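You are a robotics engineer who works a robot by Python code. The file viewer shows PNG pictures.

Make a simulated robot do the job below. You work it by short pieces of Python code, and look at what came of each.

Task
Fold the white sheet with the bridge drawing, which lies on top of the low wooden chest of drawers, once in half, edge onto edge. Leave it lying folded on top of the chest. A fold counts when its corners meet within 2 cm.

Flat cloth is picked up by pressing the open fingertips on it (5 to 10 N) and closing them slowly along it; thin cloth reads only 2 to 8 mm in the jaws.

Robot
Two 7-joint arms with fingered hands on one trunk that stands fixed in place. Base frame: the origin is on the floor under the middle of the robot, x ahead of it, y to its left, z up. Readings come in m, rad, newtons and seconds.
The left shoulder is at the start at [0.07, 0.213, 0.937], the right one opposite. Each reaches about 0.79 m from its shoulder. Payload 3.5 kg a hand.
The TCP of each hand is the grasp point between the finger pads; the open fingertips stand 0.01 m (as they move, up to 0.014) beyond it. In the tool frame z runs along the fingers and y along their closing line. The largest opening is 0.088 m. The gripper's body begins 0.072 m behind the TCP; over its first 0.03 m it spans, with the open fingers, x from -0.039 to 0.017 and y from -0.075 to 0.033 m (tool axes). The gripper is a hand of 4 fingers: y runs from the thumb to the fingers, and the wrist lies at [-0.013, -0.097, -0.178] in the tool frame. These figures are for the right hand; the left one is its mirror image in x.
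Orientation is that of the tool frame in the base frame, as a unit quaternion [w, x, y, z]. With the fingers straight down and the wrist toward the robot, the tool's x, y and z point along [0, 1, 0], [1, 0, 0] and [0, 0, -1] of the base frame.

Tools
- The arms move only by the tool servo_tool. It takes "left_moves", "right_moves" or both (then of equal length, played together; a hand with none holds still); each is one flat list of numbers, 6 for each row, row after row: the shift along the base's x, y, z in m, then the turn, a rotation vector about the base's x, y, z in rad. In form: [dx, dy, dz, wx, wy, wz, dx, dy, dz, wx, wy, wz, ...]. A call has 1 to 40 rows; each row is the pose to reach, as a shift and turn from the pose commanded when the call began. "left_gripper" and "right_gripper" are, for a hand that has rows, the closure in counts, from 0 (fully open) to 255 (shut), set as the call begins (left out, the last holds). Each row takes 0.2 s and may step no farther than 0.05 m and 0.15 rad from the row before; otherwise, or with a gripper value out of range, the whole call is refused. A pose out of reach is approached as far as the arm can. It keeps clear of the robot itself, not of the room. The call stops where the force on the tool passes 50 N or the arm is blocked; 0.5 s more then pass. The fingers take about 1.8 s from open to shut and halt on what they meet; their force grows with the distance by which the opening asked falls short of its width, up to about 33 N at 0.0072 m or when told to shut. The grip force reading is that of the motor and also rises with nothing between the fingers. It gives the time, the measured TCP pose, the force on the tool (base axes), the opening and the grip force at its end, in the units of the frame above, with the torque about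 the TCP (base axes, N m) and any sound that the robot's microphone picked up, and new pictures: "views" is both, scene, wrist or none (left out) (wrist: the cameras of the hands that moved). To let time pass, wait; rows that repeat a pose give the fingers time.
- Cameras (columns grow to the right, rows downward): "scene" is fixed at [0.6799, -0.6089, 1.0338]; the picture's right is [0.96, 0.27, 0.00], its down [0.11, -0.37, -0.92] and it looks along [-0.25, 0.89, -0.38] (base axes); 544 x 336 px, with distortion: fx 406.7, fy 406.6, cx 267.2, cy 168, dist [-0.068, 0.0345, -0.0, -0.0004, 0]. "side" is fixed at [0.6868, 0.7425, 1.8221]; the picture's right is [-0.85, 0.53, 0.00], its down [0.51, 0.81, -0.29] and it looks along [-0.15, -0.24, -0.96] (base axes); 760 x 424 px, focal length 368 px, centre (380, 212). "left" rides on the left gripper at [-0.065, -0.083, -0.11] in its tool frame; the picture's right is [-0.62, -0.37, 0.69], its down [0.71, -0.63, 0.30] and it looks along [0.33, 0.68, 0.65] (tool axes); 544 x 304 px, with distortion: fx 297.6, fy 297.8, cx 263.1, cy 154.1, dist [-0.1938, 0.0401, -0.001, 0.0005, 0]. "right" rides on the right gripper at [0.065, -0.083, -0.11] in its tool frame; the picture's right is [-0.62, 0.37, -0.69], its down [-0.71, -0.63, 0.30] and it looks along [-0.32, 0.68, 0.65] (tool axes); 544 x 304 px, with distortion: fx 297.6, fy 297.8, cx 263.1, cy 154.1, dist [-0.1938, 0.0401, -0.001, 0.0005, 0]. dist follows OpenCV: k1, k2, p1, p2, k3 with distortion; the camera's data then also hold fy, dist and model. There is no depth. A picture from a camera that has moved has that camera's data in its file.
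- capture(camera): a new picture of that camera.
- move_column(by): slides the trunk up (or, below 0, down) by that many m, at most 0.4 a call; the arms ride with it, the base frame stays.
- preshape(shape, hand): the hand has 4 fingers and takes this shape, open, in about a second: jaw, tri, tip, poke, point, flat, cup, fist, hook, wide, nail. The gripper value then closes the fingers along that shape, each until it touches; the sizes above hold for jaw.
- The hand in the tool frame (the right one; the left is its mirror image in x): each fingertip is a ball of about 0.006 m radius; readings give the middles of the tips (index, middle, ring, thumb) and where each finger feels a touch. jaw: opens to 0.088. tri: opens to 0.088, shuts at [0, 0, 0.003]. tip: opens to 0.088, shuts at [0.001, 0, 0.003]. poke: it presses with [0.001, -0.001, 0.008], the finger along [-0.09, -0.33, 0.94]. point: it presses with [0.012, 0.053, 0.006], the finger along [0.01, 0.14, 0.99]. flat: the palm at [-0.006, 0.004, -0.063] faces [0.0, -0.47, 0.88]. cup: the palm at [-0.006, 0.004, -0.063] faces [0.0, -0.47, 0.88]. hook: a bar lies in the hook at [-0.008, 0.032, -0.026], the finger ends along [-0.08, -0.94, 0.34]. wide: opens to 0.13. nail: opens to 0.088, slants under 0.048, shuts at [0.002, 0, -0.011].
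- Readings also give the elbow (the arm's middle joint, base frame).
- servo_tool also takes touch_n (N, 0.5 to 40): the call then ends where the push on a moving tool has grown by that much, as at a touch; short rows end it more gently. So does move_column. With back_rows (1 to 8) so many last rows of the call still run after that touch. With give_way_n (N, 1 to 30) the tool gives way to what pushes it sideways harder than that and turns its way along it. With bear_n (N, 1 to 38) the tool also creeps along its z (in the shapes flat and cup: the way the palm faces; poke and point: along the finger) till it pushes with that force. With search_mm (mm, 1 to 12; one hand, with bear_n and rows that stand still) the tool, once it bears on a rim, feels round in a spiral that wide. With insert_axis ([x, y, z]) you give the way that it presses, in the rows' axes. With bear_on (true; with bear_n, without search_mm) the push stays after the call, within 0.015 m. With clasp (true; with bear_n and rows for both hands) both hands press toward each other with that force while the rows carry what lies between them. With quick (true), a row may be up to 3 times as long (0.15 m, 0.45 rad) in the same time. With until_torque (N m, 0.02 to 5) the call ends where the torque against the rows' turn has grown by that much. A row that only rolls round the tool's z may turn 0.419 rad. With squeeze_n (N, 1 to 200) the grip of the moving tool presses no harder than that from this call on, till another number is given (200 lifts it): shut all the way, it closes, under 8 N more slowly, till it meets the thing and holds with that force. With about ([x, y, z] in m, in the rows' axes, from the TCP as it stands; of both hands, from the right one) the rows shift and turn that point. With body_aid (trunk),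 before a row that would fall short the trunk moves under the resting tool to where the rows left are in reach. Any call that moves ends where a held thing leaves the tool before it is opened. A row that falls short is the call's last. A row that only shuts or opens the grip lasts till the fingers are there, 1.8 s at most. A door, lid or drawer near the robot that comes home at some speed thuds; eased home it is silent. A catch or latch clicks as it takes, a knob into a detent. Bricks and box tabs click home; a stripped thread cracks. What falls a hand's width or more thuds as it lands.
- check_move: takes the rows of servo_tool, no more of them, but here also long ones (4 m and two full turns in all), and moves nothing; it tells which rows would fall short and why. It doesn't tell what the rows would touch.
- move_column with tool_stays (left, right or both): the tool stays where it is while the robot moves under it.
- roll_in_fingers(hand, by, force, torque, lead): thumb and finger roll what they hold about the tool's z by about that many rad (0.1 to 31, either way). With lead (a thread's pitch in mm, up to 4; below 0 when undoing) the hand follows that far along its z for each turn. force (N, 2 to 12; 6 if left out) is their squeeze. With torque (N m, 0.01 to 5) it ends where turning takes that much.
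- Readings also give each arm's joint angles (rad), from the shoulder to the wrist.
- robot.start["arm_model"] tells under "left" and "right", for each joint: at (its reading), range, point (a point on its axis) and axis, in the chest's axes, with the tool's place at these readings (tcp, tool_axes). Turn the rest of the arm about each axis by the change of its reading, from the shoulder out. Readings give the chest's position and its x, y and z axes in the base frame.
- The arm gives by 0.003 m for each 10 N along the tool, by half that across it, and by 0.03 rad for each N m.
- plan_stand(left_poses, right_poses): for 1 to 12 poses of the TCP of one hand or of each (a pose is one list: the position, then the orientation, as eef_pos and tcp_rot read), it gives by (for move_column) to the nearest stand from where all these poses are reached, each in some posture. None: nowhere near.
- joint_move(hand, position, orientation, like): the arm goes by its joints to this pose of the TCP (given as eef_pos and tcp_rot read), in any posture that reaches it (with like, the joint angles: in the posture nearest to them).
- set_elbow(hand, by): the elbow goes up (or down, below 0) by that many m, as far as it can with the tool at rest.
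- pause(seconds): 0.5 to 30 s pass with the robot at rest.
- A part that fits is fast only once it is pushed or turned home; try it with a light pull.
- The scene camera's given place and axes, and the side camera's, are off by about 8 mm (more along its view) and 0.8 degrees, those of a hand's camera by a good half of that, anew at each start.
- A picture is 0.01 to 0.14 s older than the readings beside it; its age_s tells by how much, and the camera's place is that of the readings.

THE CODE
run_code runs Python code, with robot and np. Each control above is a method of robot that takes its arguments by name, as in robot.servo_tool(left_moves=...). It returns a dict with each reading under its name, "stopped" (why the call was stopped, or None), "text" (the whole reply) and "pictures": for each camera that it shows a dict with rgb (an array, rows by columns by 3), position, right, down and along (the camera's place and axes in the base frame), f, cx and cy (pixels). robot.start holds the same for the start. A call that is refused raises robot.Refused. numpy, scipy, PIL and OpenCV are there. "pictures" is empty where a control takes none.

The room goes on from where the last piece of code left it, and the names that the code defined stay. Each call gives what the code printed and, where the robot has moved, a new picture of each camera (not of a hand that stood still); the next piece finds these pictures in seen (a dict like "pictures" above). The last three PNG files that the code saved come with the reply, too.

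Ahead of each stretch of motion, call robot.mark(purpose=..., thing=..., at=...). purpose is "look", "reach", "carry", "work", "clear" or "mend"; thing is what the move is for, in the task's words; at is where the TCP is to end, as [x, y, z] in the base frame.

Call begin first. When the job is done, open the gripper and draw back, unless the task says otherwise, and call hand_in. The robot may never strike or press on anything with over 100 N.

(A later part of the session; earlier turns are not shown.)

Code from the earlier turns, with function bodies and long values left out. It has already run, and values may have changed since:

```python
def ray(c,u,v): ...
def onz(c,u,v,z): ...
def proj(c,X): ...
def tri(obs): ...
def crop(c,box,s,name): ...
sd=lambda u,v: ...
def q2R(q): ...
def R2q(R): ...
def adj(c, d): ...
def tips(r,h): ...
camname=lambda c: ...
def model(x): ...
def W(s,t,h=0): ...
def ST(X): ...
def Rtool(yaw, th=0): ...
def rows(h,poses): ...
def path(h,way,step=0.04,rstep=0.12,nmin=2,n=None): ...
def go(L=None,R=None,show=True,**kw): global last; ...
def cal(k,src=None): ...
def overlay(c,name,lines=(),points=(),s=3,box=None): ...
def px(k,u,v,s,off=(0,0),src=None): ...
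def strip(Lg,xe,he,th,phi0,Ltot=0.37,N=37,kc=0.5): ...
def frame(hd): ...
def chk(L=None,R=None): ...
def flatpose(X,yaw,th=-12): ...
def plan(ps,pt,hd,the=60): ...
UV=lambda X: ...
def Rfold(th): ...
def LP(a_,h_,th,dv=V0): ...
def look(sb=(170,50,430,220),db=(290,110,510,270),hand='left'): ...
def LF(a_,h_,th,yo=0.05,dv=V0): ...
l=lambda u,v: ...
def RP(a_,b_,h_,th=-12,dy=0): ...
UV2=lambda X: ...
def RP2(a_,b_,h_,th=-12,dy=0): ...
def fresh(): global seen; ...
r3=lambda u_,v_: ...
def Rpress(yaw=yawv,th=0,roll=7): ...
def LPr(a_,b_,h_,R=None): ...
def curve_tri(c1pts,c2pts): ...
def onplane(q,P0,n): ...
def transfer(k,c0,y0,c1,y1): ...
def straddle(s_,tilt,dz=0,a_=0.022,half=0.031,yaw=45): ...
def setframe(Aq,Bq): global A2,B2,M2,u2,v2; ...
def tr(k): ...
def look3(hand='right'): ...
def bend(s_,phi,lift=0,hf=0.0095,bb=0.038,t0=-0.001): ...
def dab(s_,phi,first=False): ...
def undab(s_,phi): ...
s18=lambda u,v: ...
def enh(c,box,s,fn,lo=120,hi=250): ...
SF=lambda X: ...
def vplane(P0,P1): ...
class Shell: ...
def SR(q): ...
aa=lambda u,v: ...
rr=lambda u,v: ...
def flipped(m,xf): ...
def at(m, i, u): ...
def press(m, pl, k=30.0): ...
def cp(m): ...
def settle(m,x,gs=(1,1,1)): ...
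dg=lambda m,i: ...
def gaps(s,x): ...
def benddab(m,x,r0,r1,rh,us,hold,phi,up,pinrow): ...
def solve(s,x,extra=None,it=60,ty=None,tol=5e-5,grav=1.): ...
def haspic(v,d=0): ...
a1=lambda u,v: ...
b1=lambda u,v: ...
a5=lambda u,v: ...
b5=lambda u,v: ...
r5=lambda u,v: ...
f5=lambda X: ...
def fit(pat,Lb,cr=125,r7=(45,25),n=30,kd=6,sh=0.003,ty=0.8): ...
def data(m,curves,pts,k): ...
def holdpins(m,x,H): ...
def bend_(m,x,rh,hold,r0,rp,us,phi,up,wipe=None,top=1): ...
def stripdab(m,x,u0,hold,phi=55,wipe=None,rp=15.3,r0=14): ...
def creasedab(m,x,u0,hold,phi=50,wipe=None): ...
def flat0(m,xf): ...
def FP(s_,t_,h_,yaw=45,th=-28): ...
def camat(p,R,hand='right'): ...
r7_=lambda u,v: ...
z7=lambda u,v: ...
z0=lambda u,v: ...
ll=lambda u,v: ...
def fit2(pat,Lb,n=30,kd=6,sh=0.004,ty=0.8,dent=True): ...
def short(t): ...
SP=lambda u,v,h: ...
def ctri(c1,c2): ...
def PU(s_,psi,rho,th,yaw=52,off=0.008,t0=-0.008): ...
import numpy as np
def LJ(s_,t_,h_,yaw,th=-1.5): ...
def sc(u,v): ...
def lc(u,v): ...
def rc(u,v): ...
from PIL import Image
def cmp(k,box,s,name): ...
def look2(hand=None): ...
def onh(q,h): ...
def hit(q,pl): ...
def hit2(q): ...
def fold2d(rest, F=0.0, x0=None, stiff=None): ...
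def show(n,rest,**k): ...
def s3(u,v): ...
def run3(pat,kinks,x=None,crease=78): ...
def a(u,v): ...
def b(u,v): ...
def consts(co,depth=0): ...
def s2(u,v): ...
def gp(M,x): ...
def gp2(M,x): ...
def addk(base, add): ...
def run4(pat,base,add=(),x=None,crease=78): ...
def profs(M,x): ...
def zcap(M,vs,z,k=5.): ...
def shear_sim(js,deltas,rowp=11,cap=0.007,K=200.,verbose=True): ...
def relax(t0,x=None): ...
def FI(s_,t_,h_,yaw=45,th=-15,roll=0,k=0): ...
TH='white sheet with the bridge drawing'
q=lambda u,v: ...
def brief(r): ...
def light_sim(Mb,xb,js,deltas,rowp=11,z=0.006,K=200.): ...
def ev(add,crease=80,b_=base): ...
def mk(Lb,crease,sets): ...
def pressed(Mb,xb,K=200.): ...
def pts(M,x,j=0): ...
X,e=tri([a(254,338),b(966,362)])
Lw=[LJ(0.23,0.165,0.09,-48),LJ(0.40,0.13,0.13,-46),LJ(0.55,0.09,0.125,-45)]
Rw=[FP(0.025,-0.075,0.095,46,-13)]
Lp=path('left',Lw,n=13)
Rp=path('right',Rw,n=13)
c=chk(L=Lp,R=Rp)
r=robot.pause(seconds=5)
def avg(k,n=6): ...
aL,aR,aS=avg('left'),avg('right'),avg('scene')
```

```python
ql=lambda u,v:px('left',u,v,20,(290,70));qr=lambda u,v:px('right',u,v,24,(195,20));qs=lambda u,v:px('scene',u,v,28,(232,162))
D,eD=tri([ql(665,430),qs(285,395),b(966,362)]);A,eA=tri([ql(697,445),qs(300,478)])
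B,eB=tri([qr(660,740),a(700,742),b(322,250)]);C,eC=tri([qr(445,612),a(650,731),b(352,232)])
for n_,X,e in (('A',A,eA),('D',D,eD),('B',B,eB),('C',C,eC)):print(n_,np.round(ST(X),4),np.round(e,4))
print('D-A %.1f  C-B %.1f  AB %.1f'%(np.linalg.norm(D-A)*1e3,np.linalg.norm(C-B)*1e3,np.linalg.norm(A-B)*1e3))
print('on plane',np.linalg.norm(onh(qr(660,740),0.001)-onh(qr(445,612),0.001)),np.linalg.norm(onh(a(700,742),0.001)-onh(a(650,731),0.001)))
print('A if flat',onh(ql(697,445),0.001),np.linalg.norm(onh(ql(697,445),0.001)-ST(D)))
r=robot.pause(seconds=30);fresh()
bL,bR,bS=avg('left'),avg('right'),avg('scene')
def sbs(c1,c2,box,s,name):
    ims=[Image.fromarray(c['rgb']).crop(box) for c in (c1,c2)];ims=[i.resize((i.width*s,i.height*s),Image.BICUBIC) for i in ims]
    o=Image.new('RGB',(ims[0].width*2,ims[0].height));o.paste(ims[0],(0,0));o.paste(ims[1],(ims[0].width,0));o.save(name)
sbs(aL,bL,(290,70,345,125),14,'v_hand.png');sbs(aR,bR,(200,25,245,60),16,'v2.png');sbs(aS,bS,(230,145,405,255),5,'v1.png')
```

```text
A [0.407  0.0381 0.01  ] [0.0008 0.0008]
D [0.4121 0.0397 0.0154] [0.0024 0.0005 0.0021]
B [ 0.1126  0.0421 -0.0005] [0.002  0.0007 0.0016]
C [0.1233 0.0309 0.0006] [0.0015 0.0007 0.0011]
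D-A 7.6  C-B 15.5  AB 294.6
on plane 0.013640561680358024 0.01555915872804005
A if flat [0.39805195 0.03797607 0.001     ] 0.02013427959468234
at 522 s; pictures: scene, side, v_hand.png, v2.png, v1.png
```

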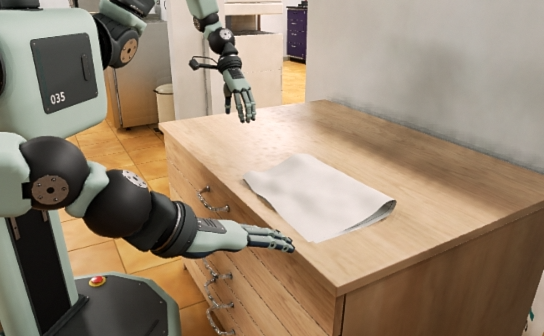

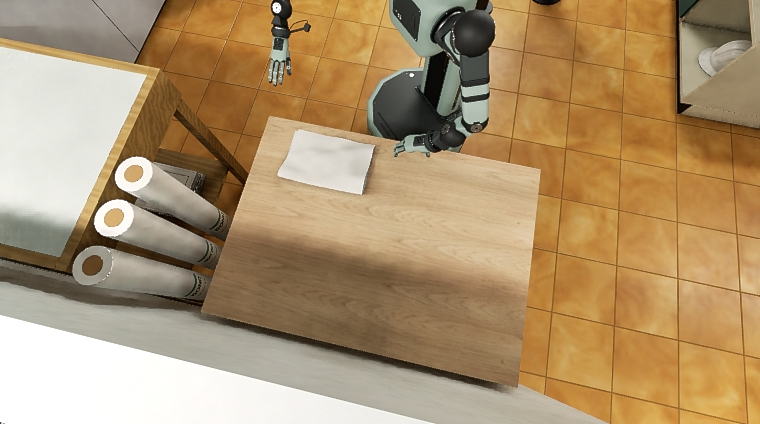

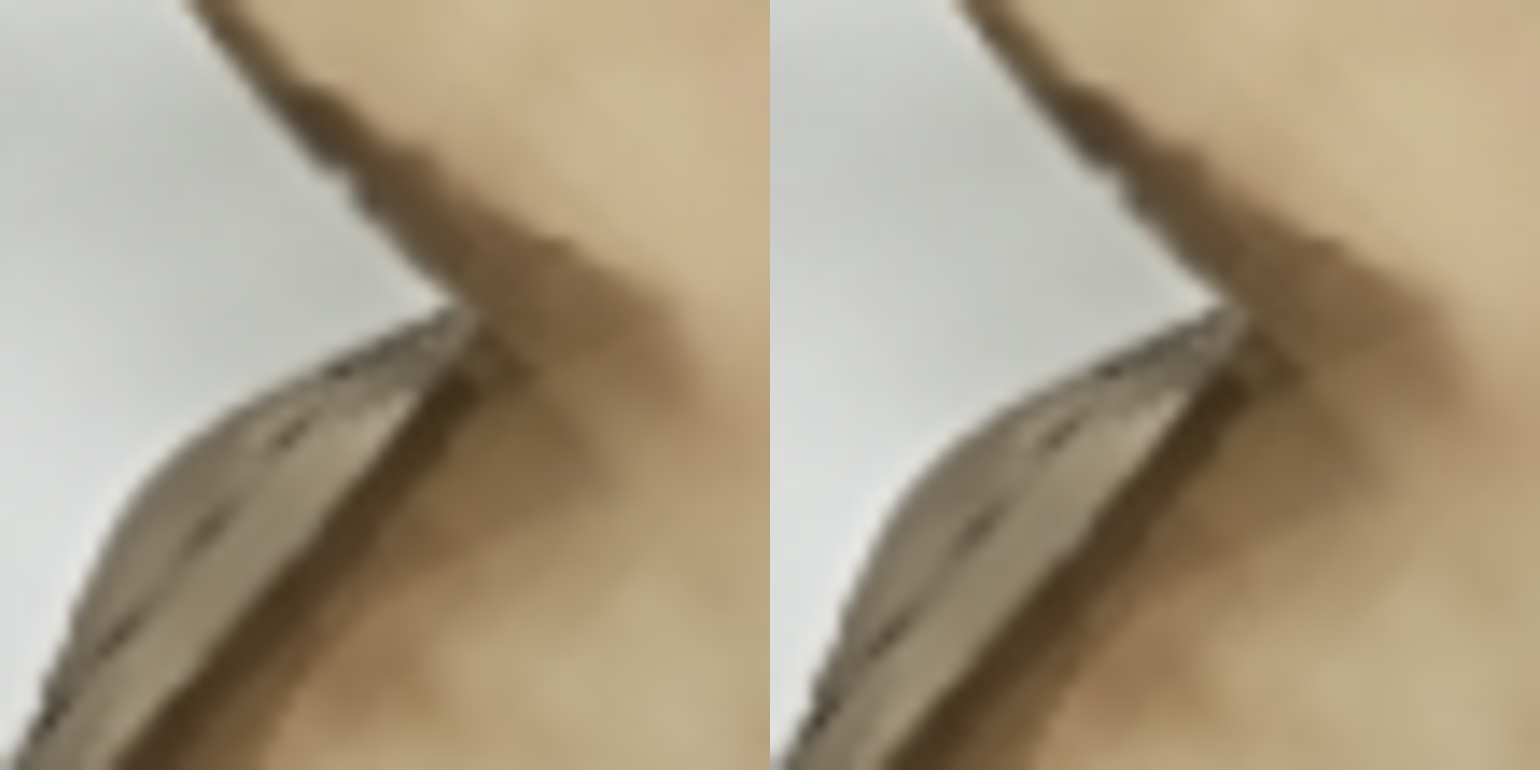

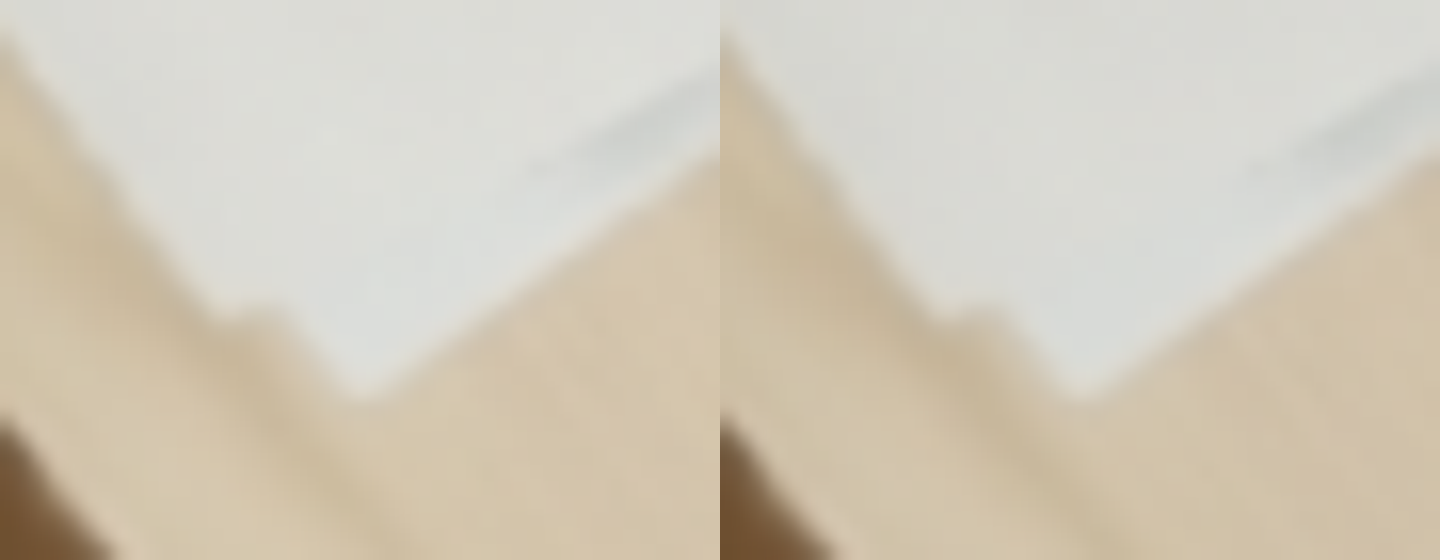

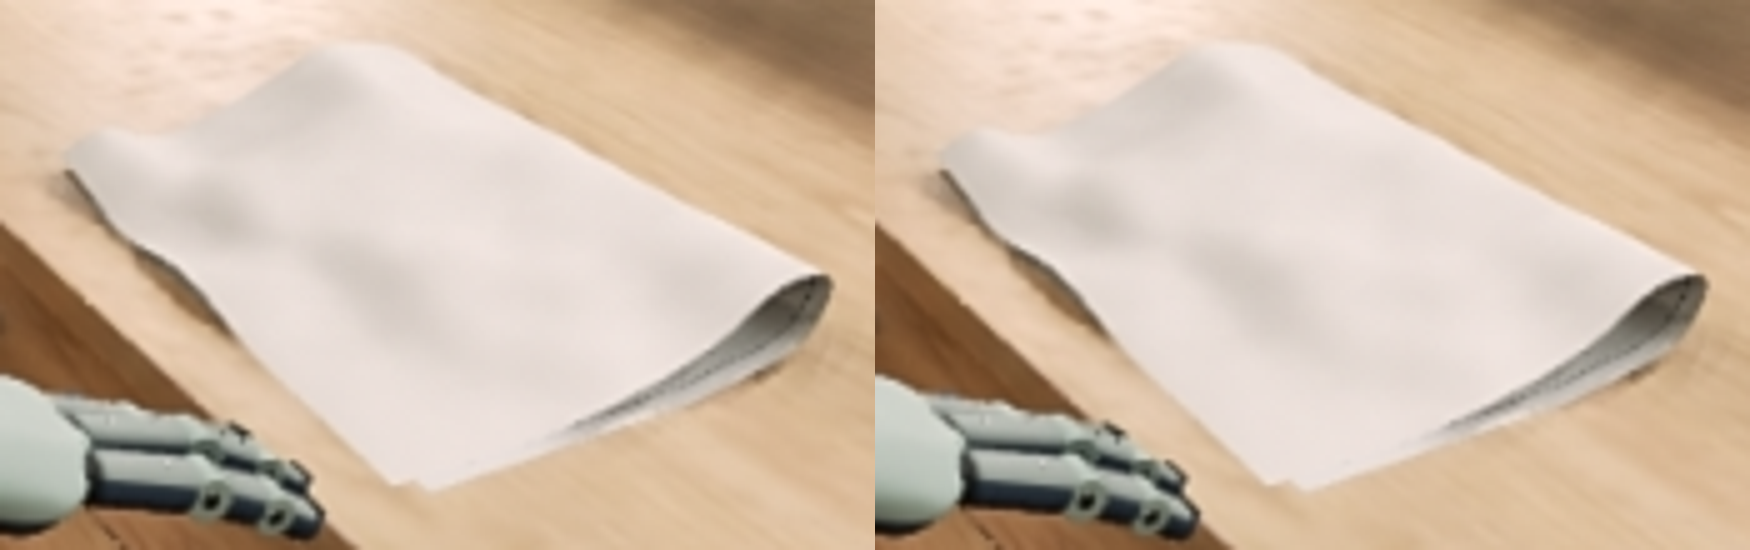

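Request:
hand_in()

```text
Handed in.
```

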